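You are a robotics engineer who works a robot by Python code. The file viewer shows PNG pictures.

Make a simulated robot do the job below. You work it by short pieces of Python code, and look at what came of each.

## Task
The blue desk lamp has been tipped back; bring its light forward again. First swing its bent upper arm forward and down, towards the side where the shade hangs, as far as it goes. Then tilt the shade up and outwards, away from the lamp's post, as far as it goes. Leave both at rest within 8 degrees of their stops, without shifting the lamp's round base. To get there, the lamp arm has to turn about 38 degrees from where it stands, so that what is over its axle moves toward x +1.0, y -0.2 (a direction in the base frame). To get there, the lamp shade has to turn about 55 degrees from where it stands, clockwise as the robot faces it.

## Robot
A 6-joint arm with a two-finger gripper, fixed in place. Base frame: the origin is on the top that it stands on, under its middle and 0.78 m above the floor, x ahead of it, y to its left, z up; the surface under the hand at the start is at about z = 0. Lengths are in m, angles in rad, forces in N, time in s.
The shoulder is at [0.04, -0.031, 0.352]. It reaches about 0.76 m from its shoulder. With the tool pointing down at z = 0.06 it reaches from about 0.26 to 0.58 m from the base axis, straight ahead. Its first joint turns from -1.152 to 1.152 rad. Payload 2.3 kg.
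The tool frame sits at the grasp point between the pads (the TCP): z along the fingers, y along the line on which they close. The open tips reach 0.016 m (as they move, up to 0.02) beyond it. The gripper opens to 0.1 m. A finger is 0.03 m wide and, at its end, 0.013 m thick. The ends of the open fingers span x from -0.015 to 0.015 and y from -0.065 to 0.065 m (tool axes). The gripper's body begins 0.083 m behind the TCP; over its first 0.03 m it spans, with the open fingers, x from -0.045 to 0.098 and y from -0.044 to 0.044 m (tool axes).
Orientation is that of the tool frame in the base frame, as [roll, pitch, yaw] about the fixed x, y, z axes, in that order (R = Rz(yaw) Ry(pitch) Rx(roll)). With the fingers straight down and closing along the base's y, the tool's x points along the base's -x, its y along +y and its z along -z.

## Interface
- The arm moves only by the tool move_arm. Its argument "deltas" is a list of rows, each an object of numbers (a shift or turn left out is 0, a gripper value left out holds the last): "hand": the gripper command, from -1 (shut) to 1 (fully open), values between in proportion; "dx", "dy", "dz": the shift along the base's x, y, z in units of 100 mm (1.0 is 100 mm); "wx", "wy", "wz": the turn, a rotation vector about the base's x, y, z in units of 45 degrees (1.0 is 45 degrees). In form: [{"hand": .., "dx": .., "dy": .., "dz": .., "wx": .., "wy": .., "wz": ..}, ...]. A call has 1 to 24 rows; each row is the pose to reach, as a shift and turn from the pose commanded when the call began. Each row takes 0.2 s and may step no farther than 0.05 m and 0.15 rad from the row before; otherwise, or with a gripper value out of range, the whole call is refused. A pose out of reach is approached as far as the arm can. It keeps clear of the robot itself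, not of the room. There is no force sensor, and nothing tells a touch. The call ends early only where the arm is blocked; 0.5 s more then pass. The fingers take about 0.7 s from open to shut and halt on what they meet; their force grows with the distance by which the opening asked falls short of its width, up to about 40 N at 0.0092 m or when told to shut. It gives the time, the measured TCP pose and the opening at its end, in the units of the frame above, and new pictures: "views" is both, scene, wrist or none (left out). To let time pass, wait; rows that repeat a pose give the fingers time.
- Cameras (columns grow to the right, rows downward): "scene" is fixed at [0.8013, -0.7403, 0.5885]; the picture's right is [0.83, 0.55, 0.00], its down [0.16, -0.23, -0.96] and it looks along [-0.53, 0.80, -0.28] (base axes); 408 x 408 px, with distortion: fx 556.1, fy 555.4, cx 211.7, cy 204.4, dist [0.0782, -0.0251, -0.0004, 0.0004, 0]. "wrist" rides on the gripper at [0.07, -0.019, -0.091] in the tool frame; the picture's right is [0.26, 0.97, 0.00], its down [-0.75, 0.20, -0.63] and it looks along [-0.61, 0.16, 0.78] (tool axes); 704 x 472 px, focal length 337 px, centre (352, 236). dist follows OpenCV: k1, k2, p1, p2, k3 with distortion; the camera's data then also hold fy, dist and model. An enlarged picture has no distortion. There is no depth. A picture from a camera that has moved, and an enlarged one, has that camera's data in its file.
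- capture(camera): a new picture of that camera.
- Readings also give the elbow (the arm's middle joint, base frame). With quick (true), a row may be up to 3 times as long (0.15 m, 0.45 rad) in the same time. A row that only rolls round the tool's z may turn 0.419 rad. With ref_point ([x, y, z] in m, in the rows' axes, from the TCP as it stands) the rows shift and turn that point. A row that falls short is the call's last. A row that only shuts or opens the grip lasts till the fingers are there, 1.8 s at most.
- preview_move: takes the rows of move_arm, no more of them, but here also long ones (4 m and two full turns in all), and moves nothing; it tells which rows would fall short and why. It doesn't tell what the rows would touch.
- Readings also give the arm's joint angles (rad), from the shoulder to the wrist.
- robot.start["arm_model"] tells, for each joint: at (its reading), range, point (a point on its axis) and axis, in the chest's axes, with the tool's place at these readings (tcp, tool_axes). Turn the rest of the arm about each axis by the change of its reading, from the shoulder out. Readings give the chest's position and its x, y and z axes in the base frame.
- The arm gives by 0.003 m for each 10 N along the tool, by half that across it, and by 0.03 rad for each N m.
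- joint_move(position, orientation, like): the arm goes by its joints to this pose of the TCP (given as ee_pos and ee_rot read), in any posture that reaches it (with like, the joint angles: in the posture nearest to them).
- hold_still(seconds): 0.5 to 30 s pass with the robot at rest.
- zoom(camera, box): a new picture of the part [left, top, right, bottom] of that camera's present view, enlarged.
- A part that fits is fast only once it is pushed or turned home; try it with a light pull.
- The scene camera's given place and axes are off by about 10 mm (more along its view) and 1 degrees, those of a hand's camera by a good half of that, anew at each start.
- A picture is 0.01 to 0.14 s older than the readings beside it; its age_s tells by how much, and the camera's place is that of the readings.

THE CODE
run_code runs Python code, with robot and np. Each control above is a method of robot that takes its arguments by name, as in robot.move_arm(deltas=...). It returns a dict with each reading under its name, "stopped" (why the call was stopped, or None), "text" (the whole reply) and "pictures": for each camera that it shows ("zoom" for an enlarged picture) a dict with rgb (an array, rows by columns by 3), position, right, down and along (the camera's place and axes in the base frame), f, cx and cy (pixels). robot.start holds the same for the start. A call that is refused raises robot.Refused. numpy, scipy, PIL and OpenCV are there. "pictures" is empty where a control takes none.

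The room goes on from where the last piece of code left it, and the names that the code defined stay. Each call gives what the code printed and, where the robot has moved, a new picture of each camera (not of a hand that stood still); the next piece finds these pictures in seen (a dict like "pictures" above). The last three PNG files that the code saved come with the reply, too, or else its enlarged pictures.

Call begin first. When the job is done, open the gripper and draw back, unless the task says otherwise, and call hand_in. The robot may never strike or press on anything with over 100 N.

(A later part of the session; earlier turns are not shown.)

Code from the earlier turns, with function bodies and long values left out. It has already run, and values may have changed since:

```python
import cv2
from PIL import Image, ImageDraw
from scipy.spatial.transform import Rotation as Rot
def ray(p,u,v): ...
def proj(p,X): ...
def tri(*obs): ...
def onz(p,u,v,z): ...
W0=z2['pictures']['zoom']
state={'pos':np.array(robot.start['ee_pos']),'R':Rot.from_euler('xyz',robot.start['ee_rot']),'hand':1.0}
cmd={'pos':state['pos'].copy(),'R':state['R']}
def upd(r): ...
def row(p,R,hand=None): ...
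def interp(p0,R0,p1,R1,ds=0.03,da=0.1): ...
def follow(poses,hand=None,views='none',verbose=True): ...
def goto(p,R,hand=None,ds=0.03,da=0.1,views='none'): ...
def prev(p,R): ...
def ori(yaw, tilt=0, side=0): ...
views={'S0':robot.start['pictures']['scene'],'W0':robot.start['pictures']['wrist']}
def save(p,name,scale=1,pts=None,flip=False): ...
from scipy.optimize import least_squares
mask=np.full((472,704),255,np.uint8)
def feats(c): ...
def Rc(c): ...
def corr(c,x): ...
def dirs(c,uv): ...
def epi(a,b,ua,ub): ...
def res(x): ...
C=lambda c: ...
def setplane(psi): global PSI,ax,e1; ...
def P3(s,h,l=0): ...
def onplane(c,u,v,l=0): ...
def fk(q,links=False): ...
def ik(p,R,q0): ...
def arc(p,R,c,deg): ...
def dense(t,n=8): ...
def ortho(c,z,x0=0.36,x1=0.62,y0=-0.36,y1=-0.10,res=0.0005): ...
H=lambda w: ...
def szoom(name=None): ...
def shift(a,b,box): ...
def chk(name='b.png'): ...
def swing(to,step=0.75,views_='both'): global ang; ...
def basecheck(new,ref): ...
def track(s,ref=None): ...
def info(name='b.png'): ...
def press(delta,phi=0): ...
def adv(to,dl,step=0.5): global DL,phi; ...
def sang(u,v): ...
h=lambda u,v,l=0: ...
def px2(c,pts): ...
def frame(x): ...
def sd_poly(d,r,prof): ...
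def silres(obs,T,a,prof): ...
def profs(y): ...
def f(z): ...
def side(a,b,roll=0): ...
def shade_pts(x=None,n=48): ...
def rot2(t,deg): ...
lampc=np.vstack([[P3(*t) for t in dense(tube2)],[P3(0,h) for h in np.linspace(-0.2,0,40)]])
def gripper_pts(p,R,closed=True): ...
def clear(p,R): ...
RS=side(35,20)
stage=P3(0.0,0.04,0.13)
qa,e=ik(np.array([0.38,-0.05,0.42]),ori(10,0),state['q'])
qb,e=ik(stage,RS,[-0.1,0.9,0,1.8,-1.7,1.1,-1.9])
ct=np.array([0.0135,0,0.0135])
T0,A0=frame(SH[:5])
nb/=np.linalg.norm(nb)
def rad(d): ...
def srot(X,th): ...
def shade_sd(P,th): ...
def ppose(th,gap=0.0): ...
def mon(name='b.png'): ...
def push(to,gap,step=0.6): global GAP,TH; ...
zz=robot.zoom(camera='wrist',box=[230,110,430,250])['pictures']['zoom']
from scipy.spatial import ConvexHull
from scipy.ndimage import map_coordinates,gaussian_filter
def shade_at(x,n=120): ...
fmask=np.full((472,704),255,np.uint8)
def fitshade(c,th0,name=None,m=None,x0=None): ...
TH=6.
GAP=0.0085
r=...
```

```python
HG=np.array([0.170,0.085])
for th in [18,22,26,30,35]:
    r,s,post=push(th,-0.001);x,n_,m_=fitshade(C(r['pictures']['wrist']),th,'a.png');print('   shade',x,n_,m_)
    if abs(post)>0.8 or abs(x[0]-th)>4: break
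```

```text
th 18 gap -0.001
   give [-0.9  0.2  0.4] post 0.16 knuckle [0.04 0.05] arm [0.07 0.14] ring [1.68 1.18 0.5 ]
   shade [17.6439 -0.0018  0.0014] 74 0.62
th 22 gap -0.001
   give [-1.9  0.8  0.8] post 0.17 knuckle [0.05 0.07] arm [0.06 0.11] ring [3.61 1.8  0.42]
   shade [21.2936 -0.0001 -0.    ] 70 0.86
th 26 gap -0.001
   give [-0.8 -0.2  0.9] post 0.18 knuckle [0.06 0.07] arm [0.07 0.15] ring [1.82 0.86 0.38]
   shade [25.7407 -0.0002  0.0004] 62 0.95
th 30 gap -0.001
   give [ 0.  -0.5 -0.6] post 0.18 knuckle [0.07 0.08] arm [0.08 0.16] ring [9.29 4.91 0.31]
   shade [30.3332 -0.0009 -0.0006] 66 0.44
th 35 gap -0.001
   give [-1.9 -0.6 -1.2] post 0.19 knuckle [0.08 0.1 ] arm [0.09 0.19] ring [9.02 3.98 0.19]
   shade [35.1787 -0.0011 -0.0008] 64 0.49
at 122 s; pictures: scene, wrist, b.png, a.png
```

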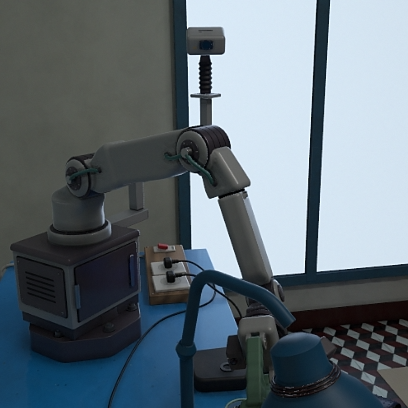

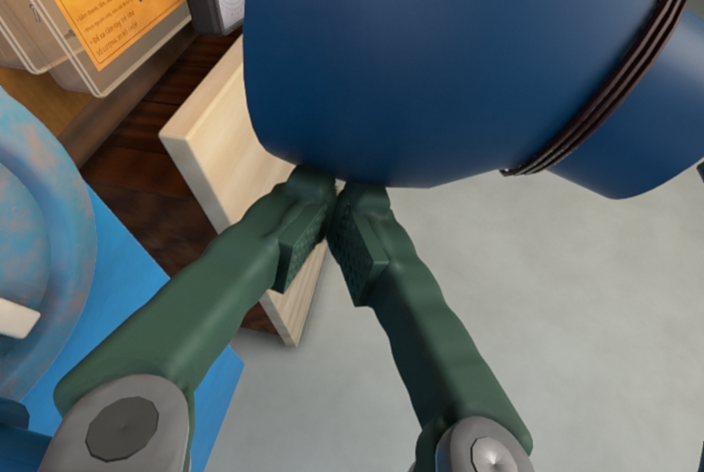

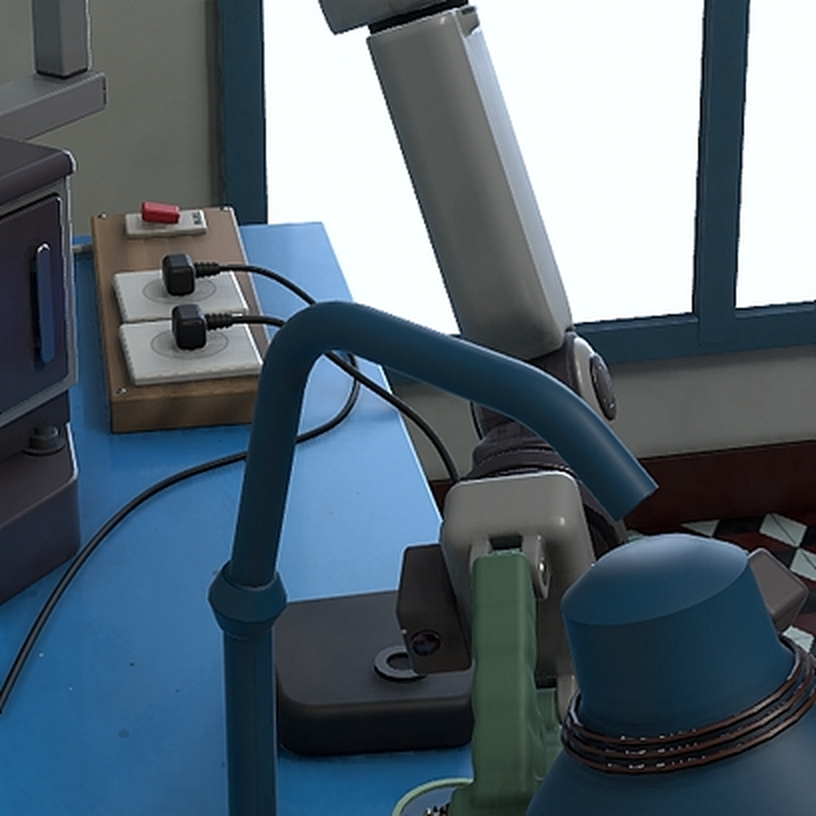

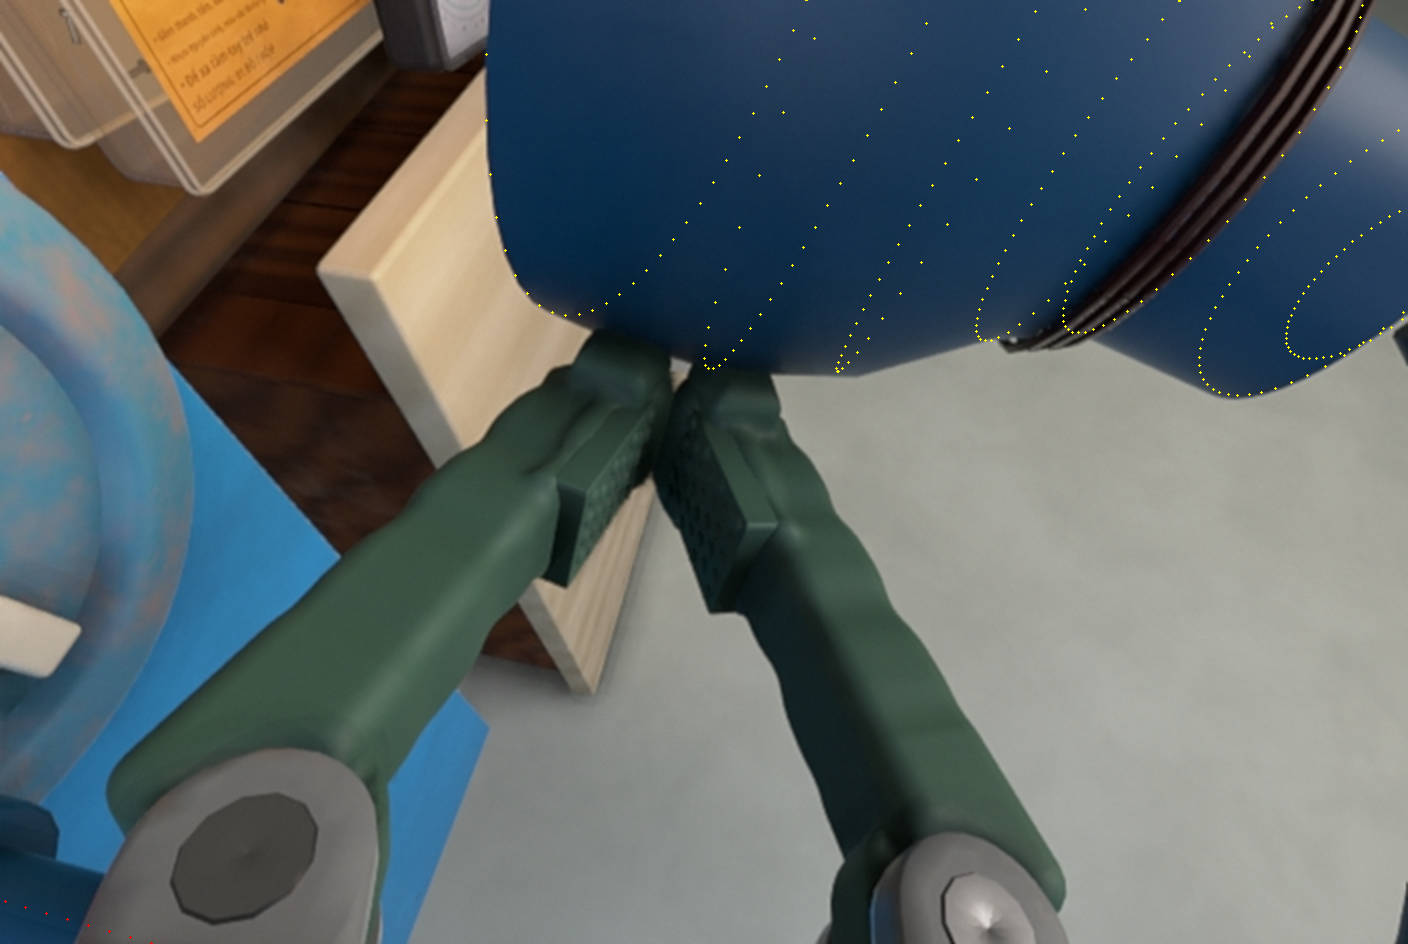

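```python
for th in [40,44,48,51]:
    r,s,post=push(th,-0.001);x,n_,m_=fitshade(C(r['pictures']['wrist']),th,'a.png');print('   shade',x,n_,m_)
    if abs(post)>0.8 or abs(x[0]-th)>4: break
sref=s
```

```text
th 40 gap -0.001
   give [-1.9 -0.  -0.3] post 0.2 knuckle [0.09 0.12] arm [0.1  0.23] ring [11.4  -5.51  0.16]
   shade [40.296  -0.0005  0.    ] 51 0.6
th 44 gap -0.001
   give [-2.2  1.3  0.6] post 0.21 knuckle [0.1  0.12] arm [0.12 0.21] ring [12.    0.79  0.13]
   shade [45.0959 -0.0007 -0.0005] 61 0.53
th 48 gap -0.001
   give [-1.6 -0.1 -0.5] post 0.22 knuckle [0.12 0.14] arm [0.13 0.25] ring [-12.    -2.07   0.06]
   shade [48.8757 -0.0012  0.0008] 59 0.7
th 51 gap -0.001
   give [-1.7  0.1 -0.4] post 0.23 knuckle [0.13 0.15] arm [0.15 0.26] ring [-12.     4.57   0.12]
   shade [51.968  -0.0008  0.0003] 59 0.3
at 128 s; pictures: scene, wrist, b.png, a.png
```

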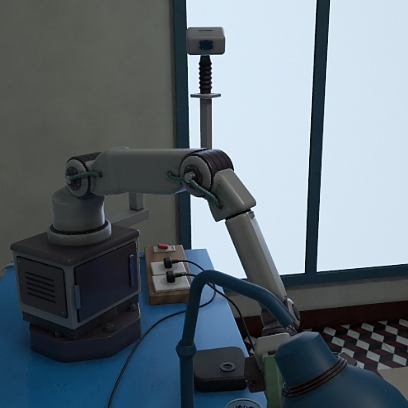

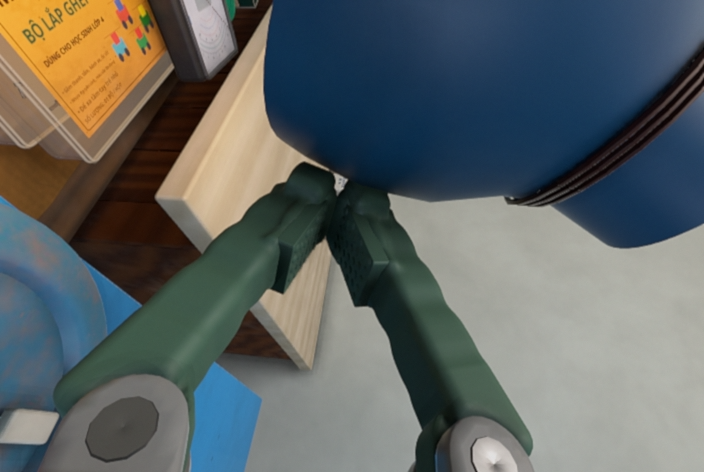

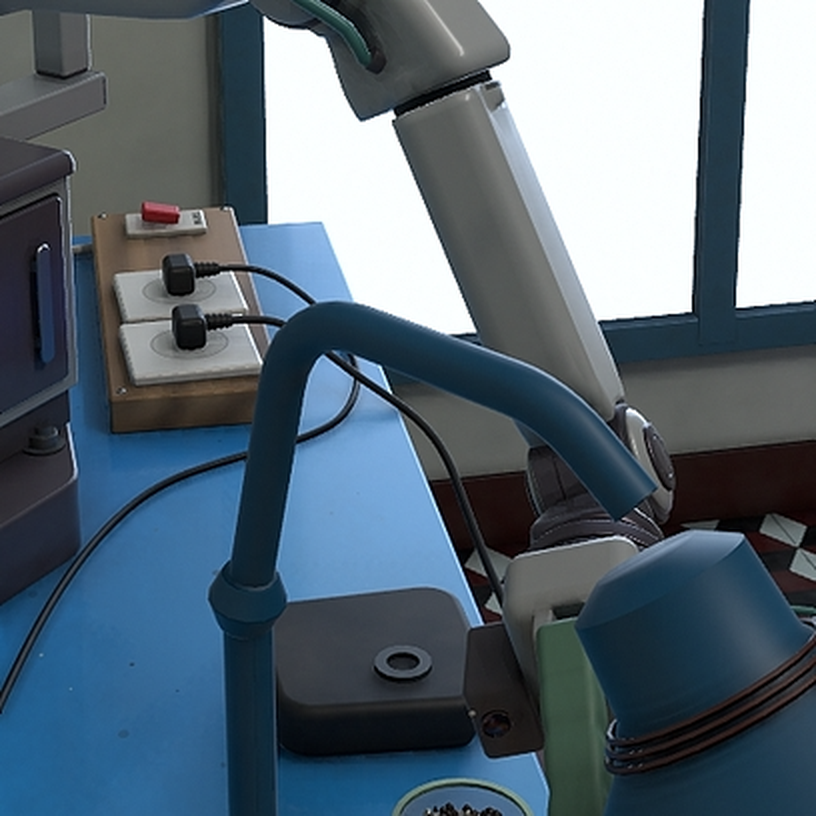

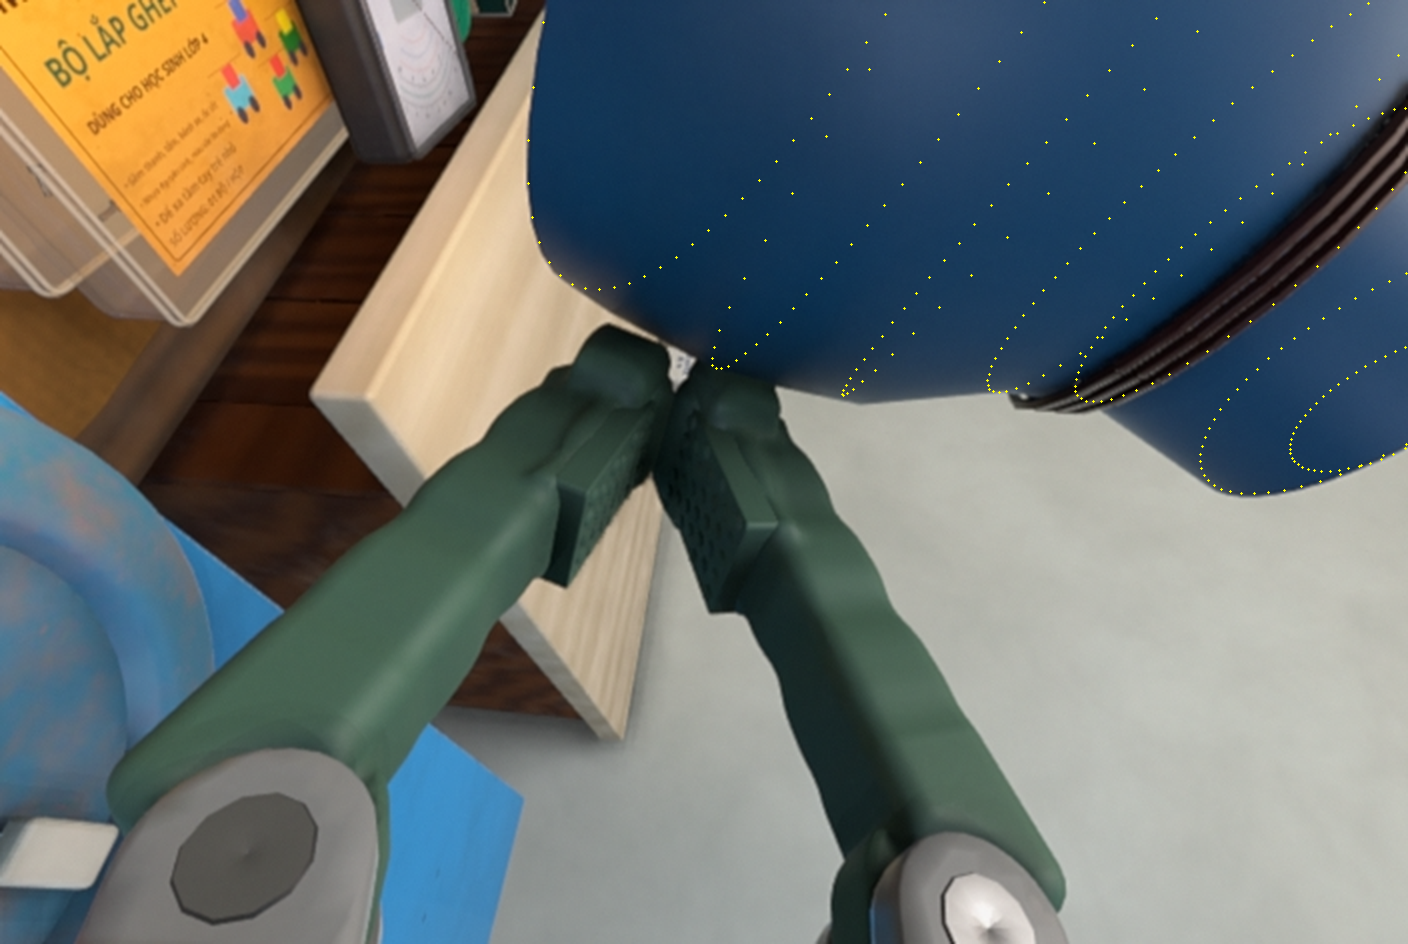

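```python
for th in [52,53,53.8,54.6,55.4,56.2,57]:
    r,s,post=push(th,-0.001);x,n_,m_=fitshade(C(r['pictures']['wrist']),th,'a.png');
    d1=shift(sref,s,(104,330,146,400))[0];d2=shift(sref,s,(140,145,200,190))[:2]
    print('   shade',x,n_,m_,'post',d1,'arm bend',d2)
    if abs(d1)>0.25 or np.abs(d2).max()>0.35: break
```

```text
th 52 gap -0.001
   give [-1.7  0.6 -0.5] post 0.23 knuckle [0.13 0.16] arm [0.16 0.27] ring [-12.     4.82   0.14]
   shade [52.9632 -0.0022 -0.0001] 54 0.62 post -0.01 arm bend [ 0.01 -0.01]
th 53 gap -0.001
   give [-2.   0.   0.2] post 0.24 knuckle [0.14 0.18] arm [0.17 0.3 ] ring [-12.     4.86   0.16]
   shade [54.5009 -0.0002 -0.0011] 57 0.66 post -0.01 arm bend [0.02 0.  ]
th 53.8 gap -0.001
   give [-1.1 -0.6 -0.1] post 0.24 knuckle [0.15 0.19] arm [0.16 0.27] ring [-12.     5.     0.18]
   shade [55.2538 -0.0017  0.0002] 59 0.29 post -0.01 arm bend [0.01 0.  ]
th 54.6 gap -0.001
   give [-4.1 -0.4 -1.1] post 0.25 knuckle [0.15 0.19] arm [0.17 0.29] ring [-12.     5.17   0.17]
   shade [55.7614 -0.0023 -0.0004] 57 0.72 post -0.0 arm bend [0.01 0.01]
th 55.4 gap -0.001
   give [-3.5 -2.5 -1.1] post 0.38 knuckle [0.23 0.58] arm [0.21 0.62] ring [-12.    12.     0.18]
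   shade [55.8406 -0.0012  0.0002] 57 0.36 post 0.08 arm bend [0.05 0.11]
th 56.2 gap -0.001
   give [-3.5  0.2 -1.3] post 1.11 knuckle [0.99 1.66] arm [ 1.67 -1.22] ring [-12.     7.05   0.18]
   shade [55.935   0.0007 -0.0009] 58 0.25 post 0.87 arm bend [1.04 0.96]
at 132 s; pictures: scene, wrist, b.png, a.png
```

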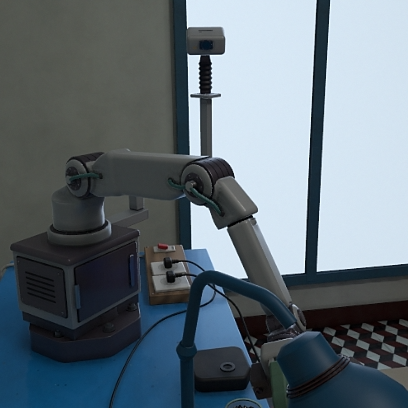

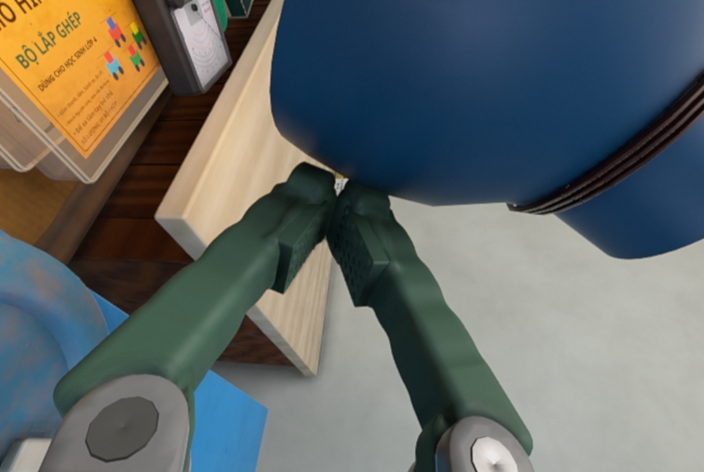

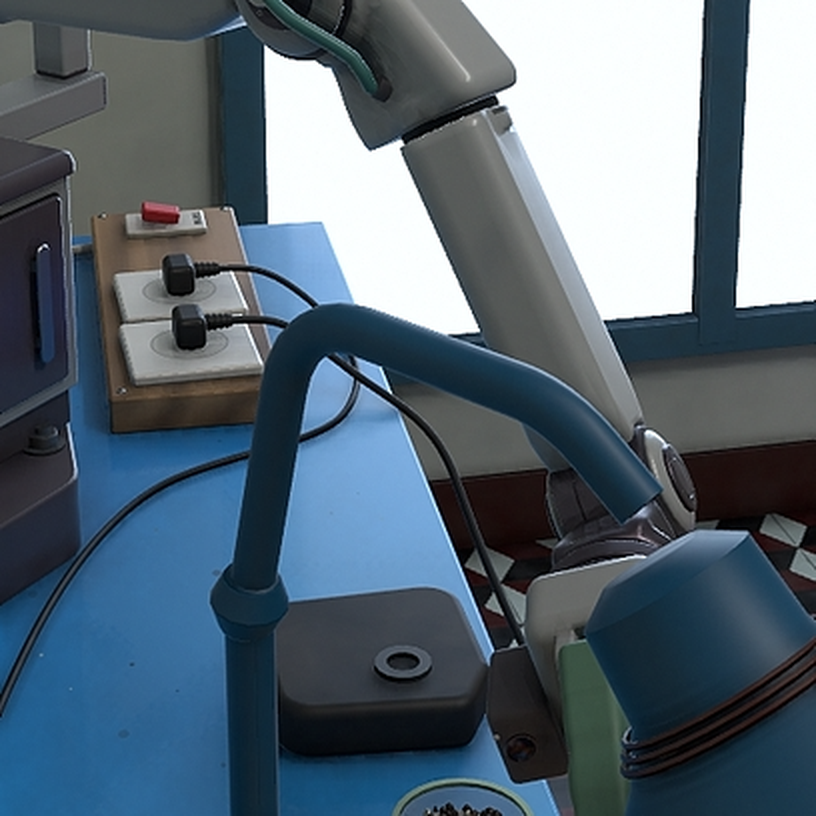

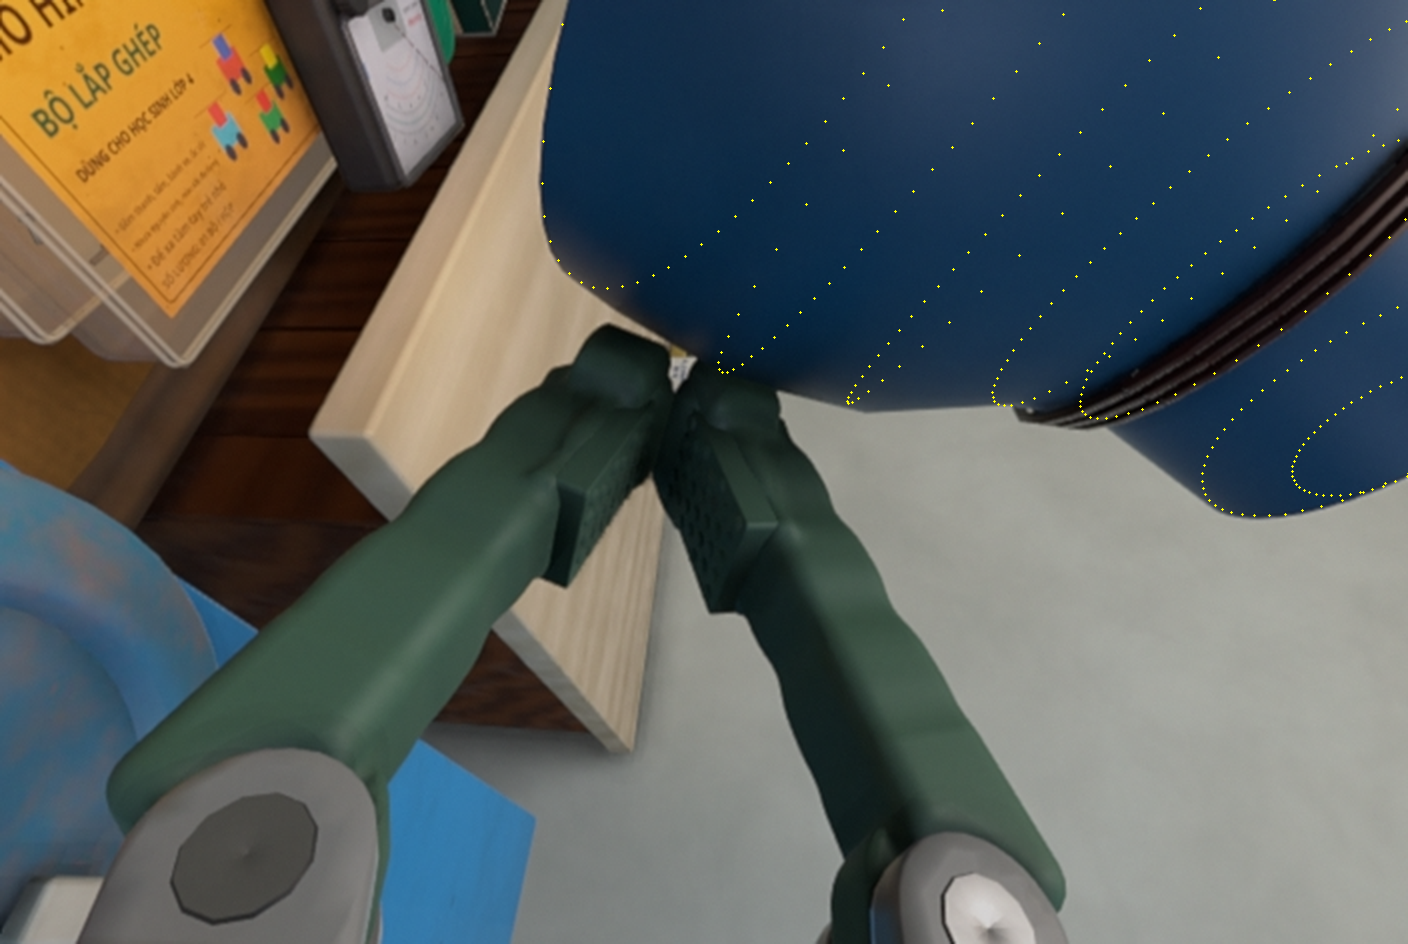

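```python
r,s,post=push(52,0.002,step=0.8);print(fitshade(C(r['pictures']['wrist']),55.8))
r,s,post=push(46,0.008,step=1.5);print(fitshade(C(r['pictures']['wrist']),55.8))
p,R=cmd['pos'].copy(),cmd['R']
p2=p+0.13*ax-0.03*e1+np.array([0,0,0.01])
q=state['q']
for a_,b_ in interp(p,R,p2,R,0.03):
    q,e=ik(a_,b_,q);print(q,round(e,4),clear(a_,b_)[0],clear(a_,b_)[2],shade_sd(gripper_pts(a_,b_),55.8).min().round(3))
```

```text
th 52 gap 0.002
   give [-0.8  0.3  0.1] post 1.12 knuckle [1.04 1.82] arm [ 1.75 -1.15] ring [-12.     7.04   0.15]
(array([55.8527, -0.0001, -0.0008]), 57, np.float64(0.53))
th 46 gap 0.008
   give [-0.8  1.  -1. ] post 1.12 knuckle [1.04 1.83] arm [ 1.75 -1.15] ring [ 12.   -10.45   0.04]
(array([55.868 ,  0.0011,  0.0002]), 62, np.float64(0.45))
[ 0.0706  1.2805  0.      1.4286 -2.0019  1.2122 -1.7018] 0.0 0.06 0.126 0.028
[ 0.0135  1.2718  0.      1.4416 -1.9481  1.2358 -1.7075] 0.0 0.081 0.128 0.041
[-0.0438  1.2659  0.      1.4454 -1.8926  1.2575 -1.7183] 0.0 0.104 0.13 0.058
[-0.1008  1.2627  0.      1.4399 -1.8361  1.278  -1.7342] 0.0 0.129 0.132 0.077
[-0.1573  1.2625  0.      1.4251 -1.7793  1.2981 -1.7554] 0.0 0.145 0.134 0.098
at 135 s; pictures: scene, wrist, b.png
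```

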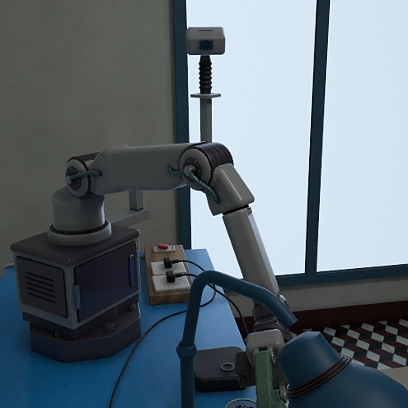

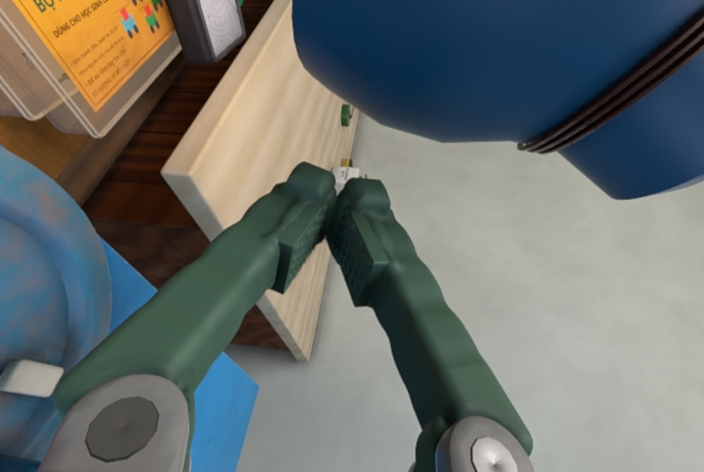

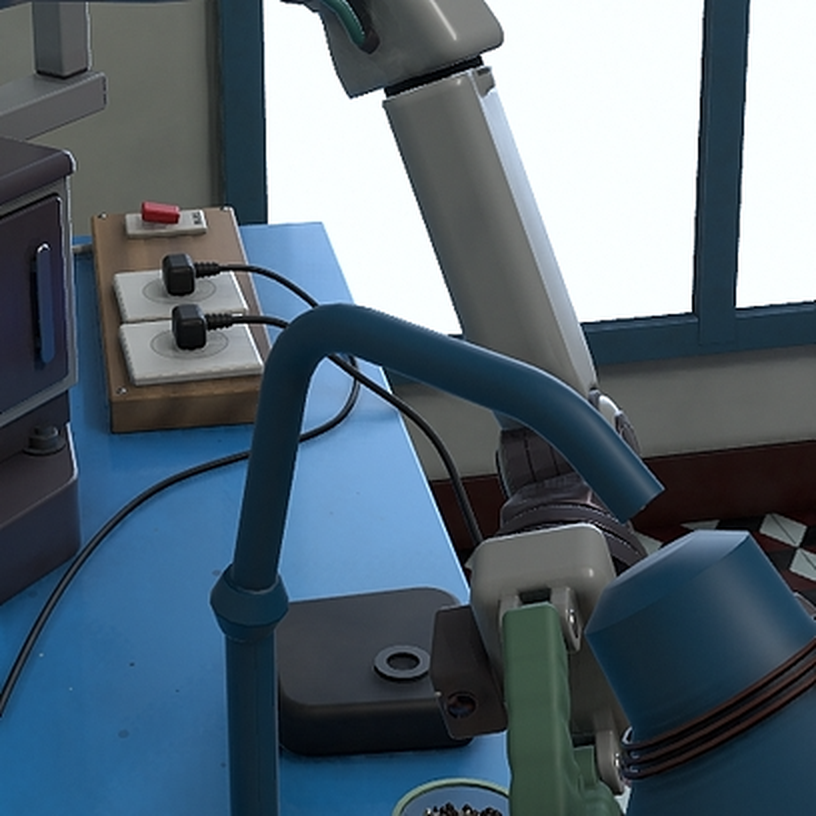

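```python
goto(p2,R,hand=-1,ds=0.015)
for a_,b_ in interp(cmd['pos'],cmd['R'],stage,RS,0.03): assert clear(a_,b_)[0]>0.05 and clear(a_,b_)[2]>0.12
goto(stage,RS,hand=-1,ds=0.02)
follow([fk(qb+(qa-qb)*t) for t in np.linspace(0,1,37)][1:],hand=-1)
goto([0.44,-0.03,0.40],ori(-60,10),hand=1)
r=goto([0.52,-0.02,0.27],ori(-88,35),hand=1,views='both')
w=C(r['pictures']['wrist']);print('shade',fitshade(w,55.8,'a.png',m=mask))
zz=C(robot.zoom(camera='wrist',box=[170,130,470,400])['pictures']['zoom']);save(zz,'b.png',2,[(lampc,'red')])
```

```text
t 136.9 pos [ 0.5565 -0.1149  0.1778] err [-0.0026 -0.0002  0.0003] rerr [-0.0019 -0.0036  0.0031] w 0.0 q [-0.157, 1.26, 0.0, 1.435, -1.785, 1.302, -1.744]
t 138.7 pos [ 0.4531 -0.1002  0.2498] err [-0.0007  0.0005  0.0006] rerr [-0.0029  0.002   0.0048] w 0.0 q [-0.22, 0.789, 0.0, 2.012, -1.62, 1.183, -1.936]
t 146.8 pos [ 0.3789 -0.0498  0.4207] err [-0.0011  0.0002  0.0007] rerr [-0.0029  0.0015  0.0021] w 0.0 q [0.126, 0.209, 0.0, 1.484, -0.003, 1.449, -0.302]
t 149.8 pos [ 0.4399 -0.0284  0.4012] err [-0.0001  0.0016  0.0012] rerr [ 0.0002  0.0008 -0.0015] w 0.1 q [-0.007, 0.353, 0.0, 1.374, -0.157, 1.333, 1.086]
t 151.7 pos [ 0.5193 -0.0205  0.2694] err [-0.0007 -0.0005 -0.0006] rerr [ 0.0069 -0.0011 -0.0008] w 0.1 q [-0.194, 0.871, 0.0, 1.136, -0.623, 1.304, 1.953]
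shade (array([56.0766,  0.002 , -0.0016]), 114, np.float64(0.34))
at 152 s; pictures: scene, wrist, a.png, b.png
```

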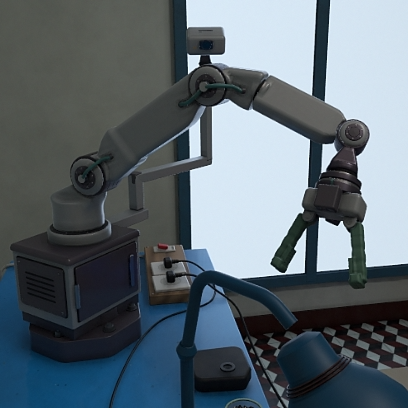

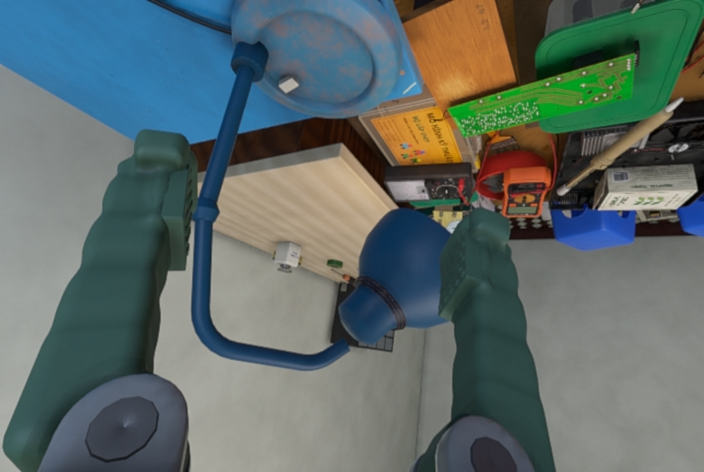

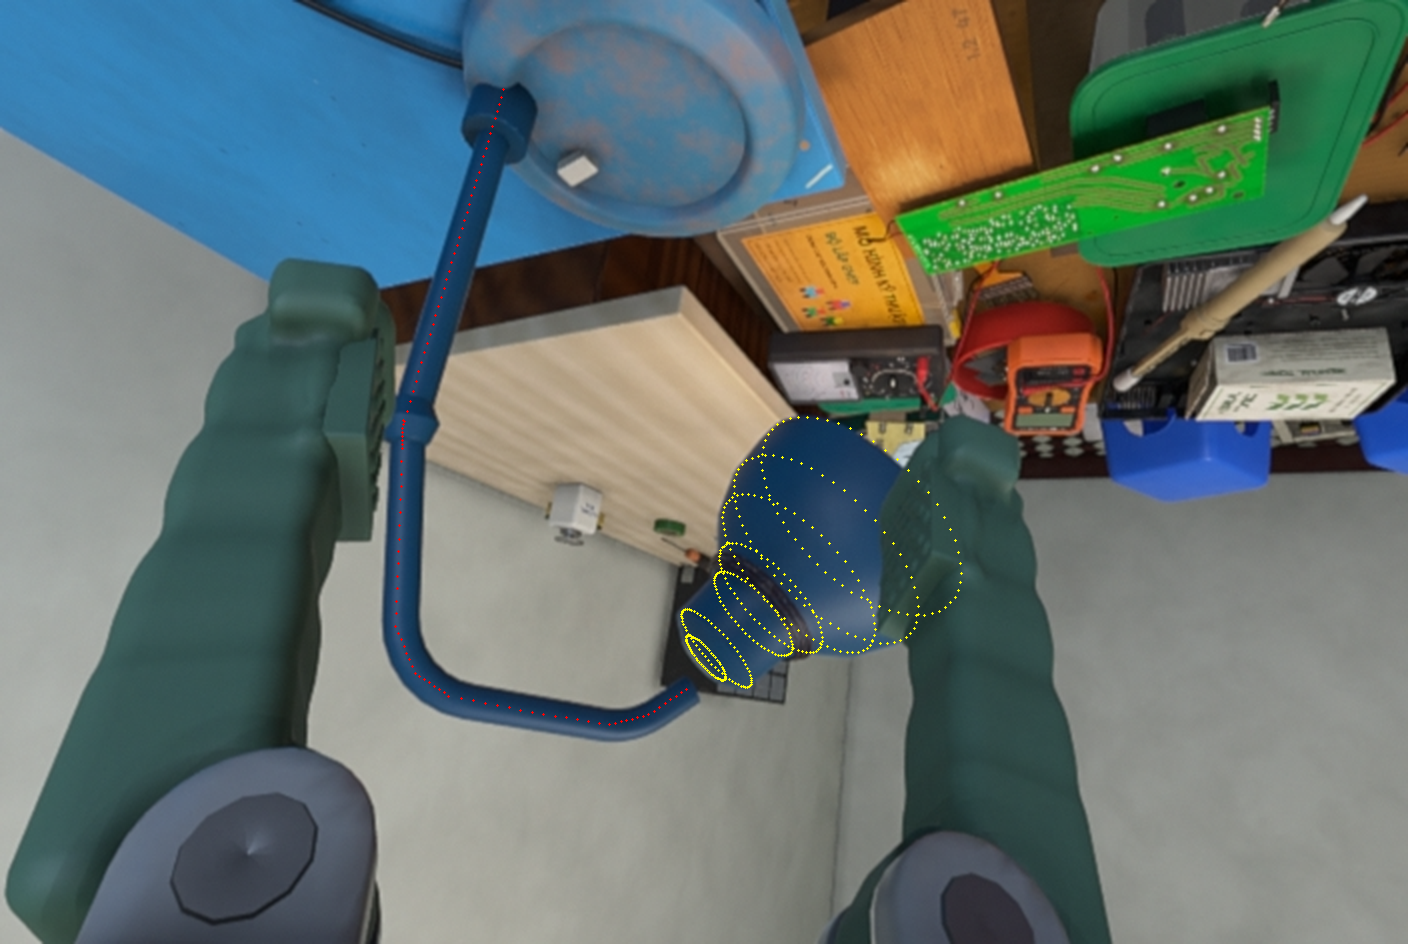

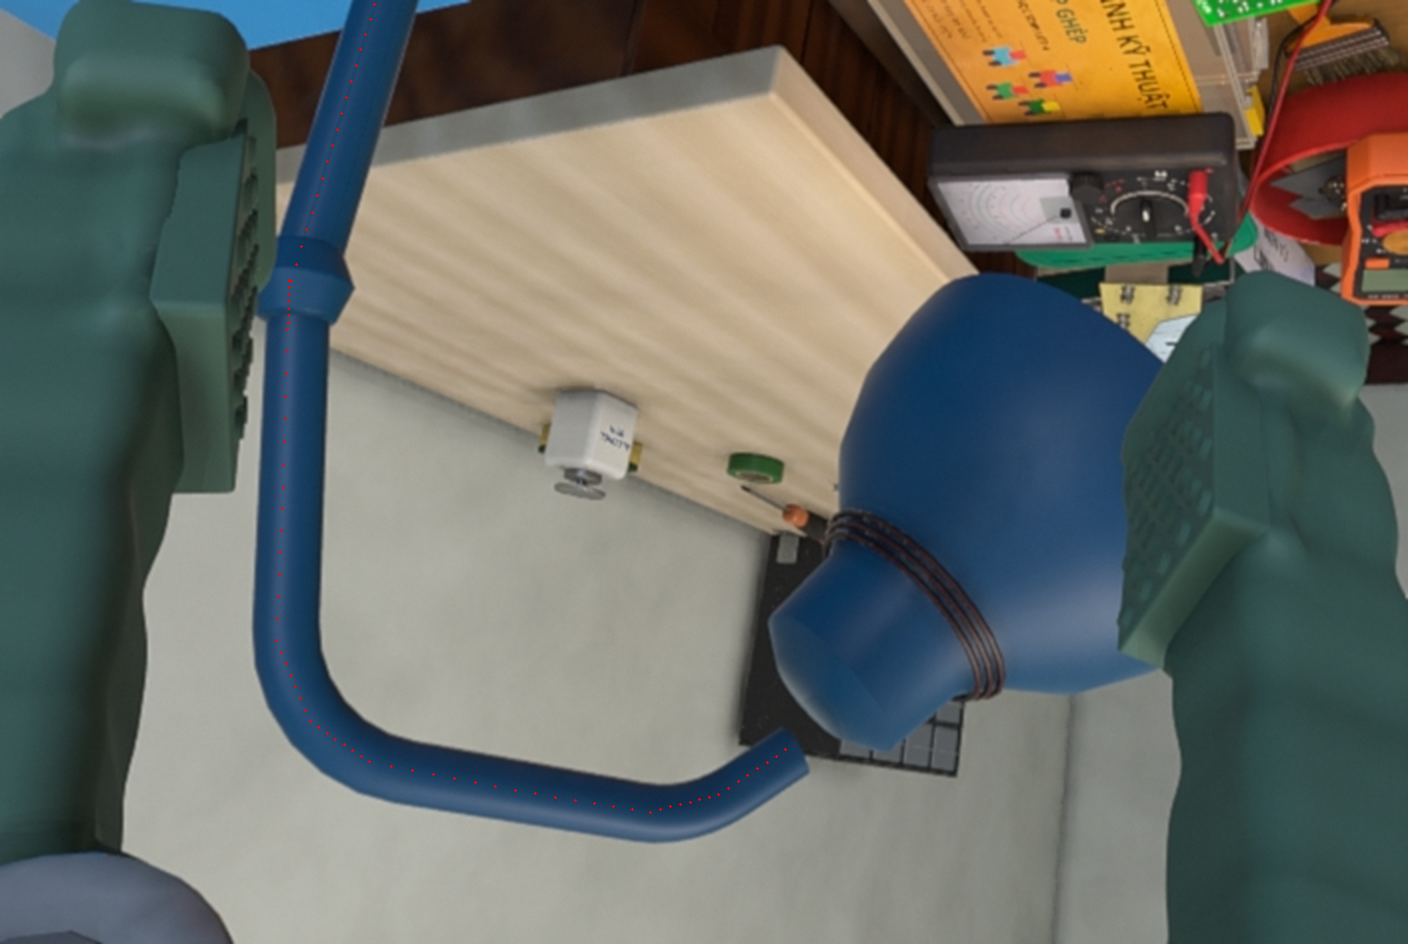

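```python
goto([0.40,-0.04,0.42],ori(-50,5),hand=1)
goto(robot.start['ee_pos'],Rot.from_euler('xyz',robot.start['ee_rot']),hand=1)
s1=szoom();robot.hold_still(seconds=10);s2=szoom('b.png')
print('after 10 s: arm',shift(s1,s2,(140,145,200,190)),'shade',shift(s1,s2,(300,350,385,392)))
zz=robot.zoom(camera='wrist',box=[160,100,440,380])['pictures']['zoom']
Image.fromarray(np.hstack([ortho(C(W0),0.016),ortho(C(zz),0.016)])).save('base.png');basecheck(zz,W0)
```

```text
t 153.8 pos [ 0.3975 -0.0389  0.4214] err [-0.0025  0.0011  0.0014] rerr [ 0.003  -0.0047 -0.0004] w 0.1 q [0.065, 0.223, 0.0, 1.464, -0.061, 1.388, 0.817]
t 156.1 pos [ 0.2606 -0.2038  0.4778] err [-0.0009 -0.0001 -0.0003] rerr [-0.001 -0.003  0.002] w 0.1 q [0.661, 0.047, 0.0, 1.449, -0.003, 1.644, -0.663]
after 10 s: arm [ 0.01 -0.01  1.  ] shade [-0.01 -0.    1.  ]
left [ 1.075 -4.57   0.95 ] mm
switch [ 1.575 -6.     0.86 ] mm
right [ 1.37 -4.54  0.98] mm
at 166 s; pictures: scene, wrist, b.png, base.png
```

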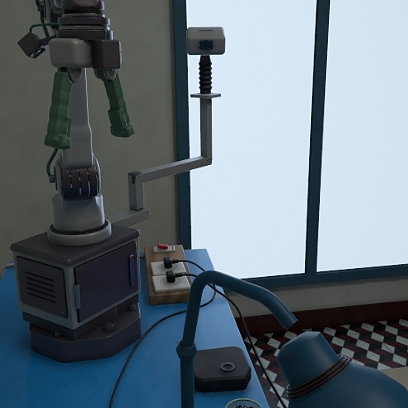

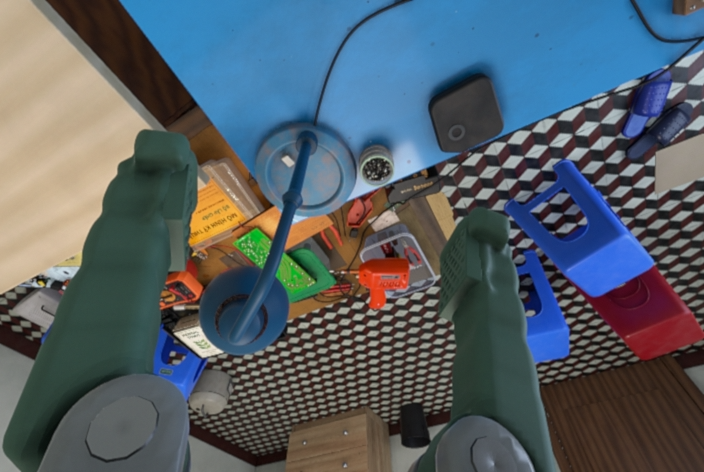

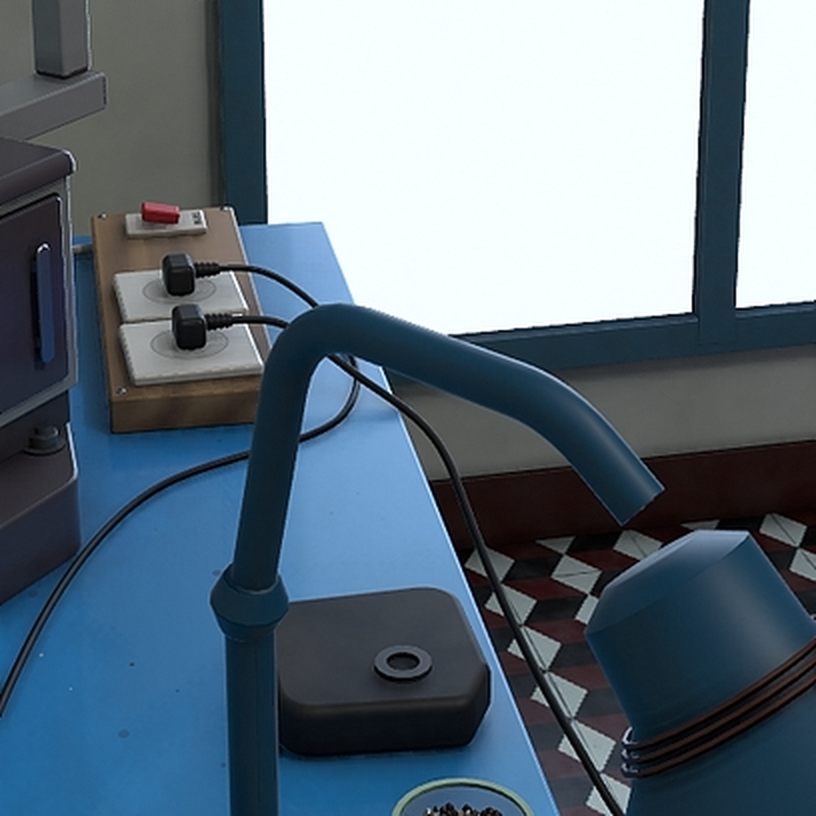

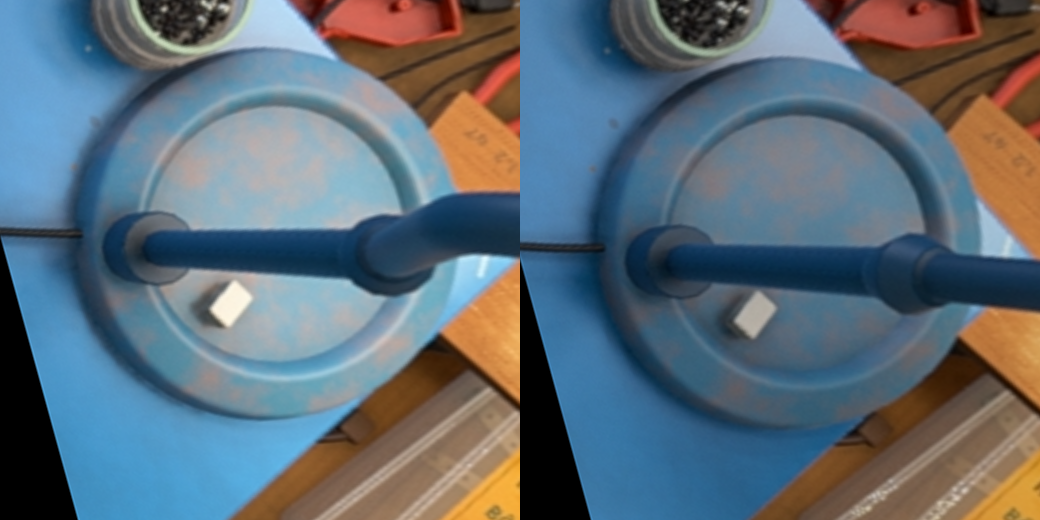

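```python
a,b=dict(rgb=ortho(C(W0),0.016)),dict(rgb=ortho(C(zz),0.016))
print('table marks',shift(a,b,(70,30,100,62))*[.5,-.5,1],shift(a,b,(82,108,104,134))*[.5,-.5,1],'table edge/jar',shift(a,b,(110,14,260,44))*[.5,-.5,1])
print('base',shift(a,b,(170,110,380,200))*[.5,-.5,1])
```

```text
table marks [-0.56  -1.375  0.98 ] [ 3.37 -6.    0.95] table edge/jar [-0.21 -1.41  0.99]
base [ 1.06 -4.38  0.96]
at 166 s; pictures: none, as the robot has not moved
```

Request:
hand_in()

```text
Handed in.
```

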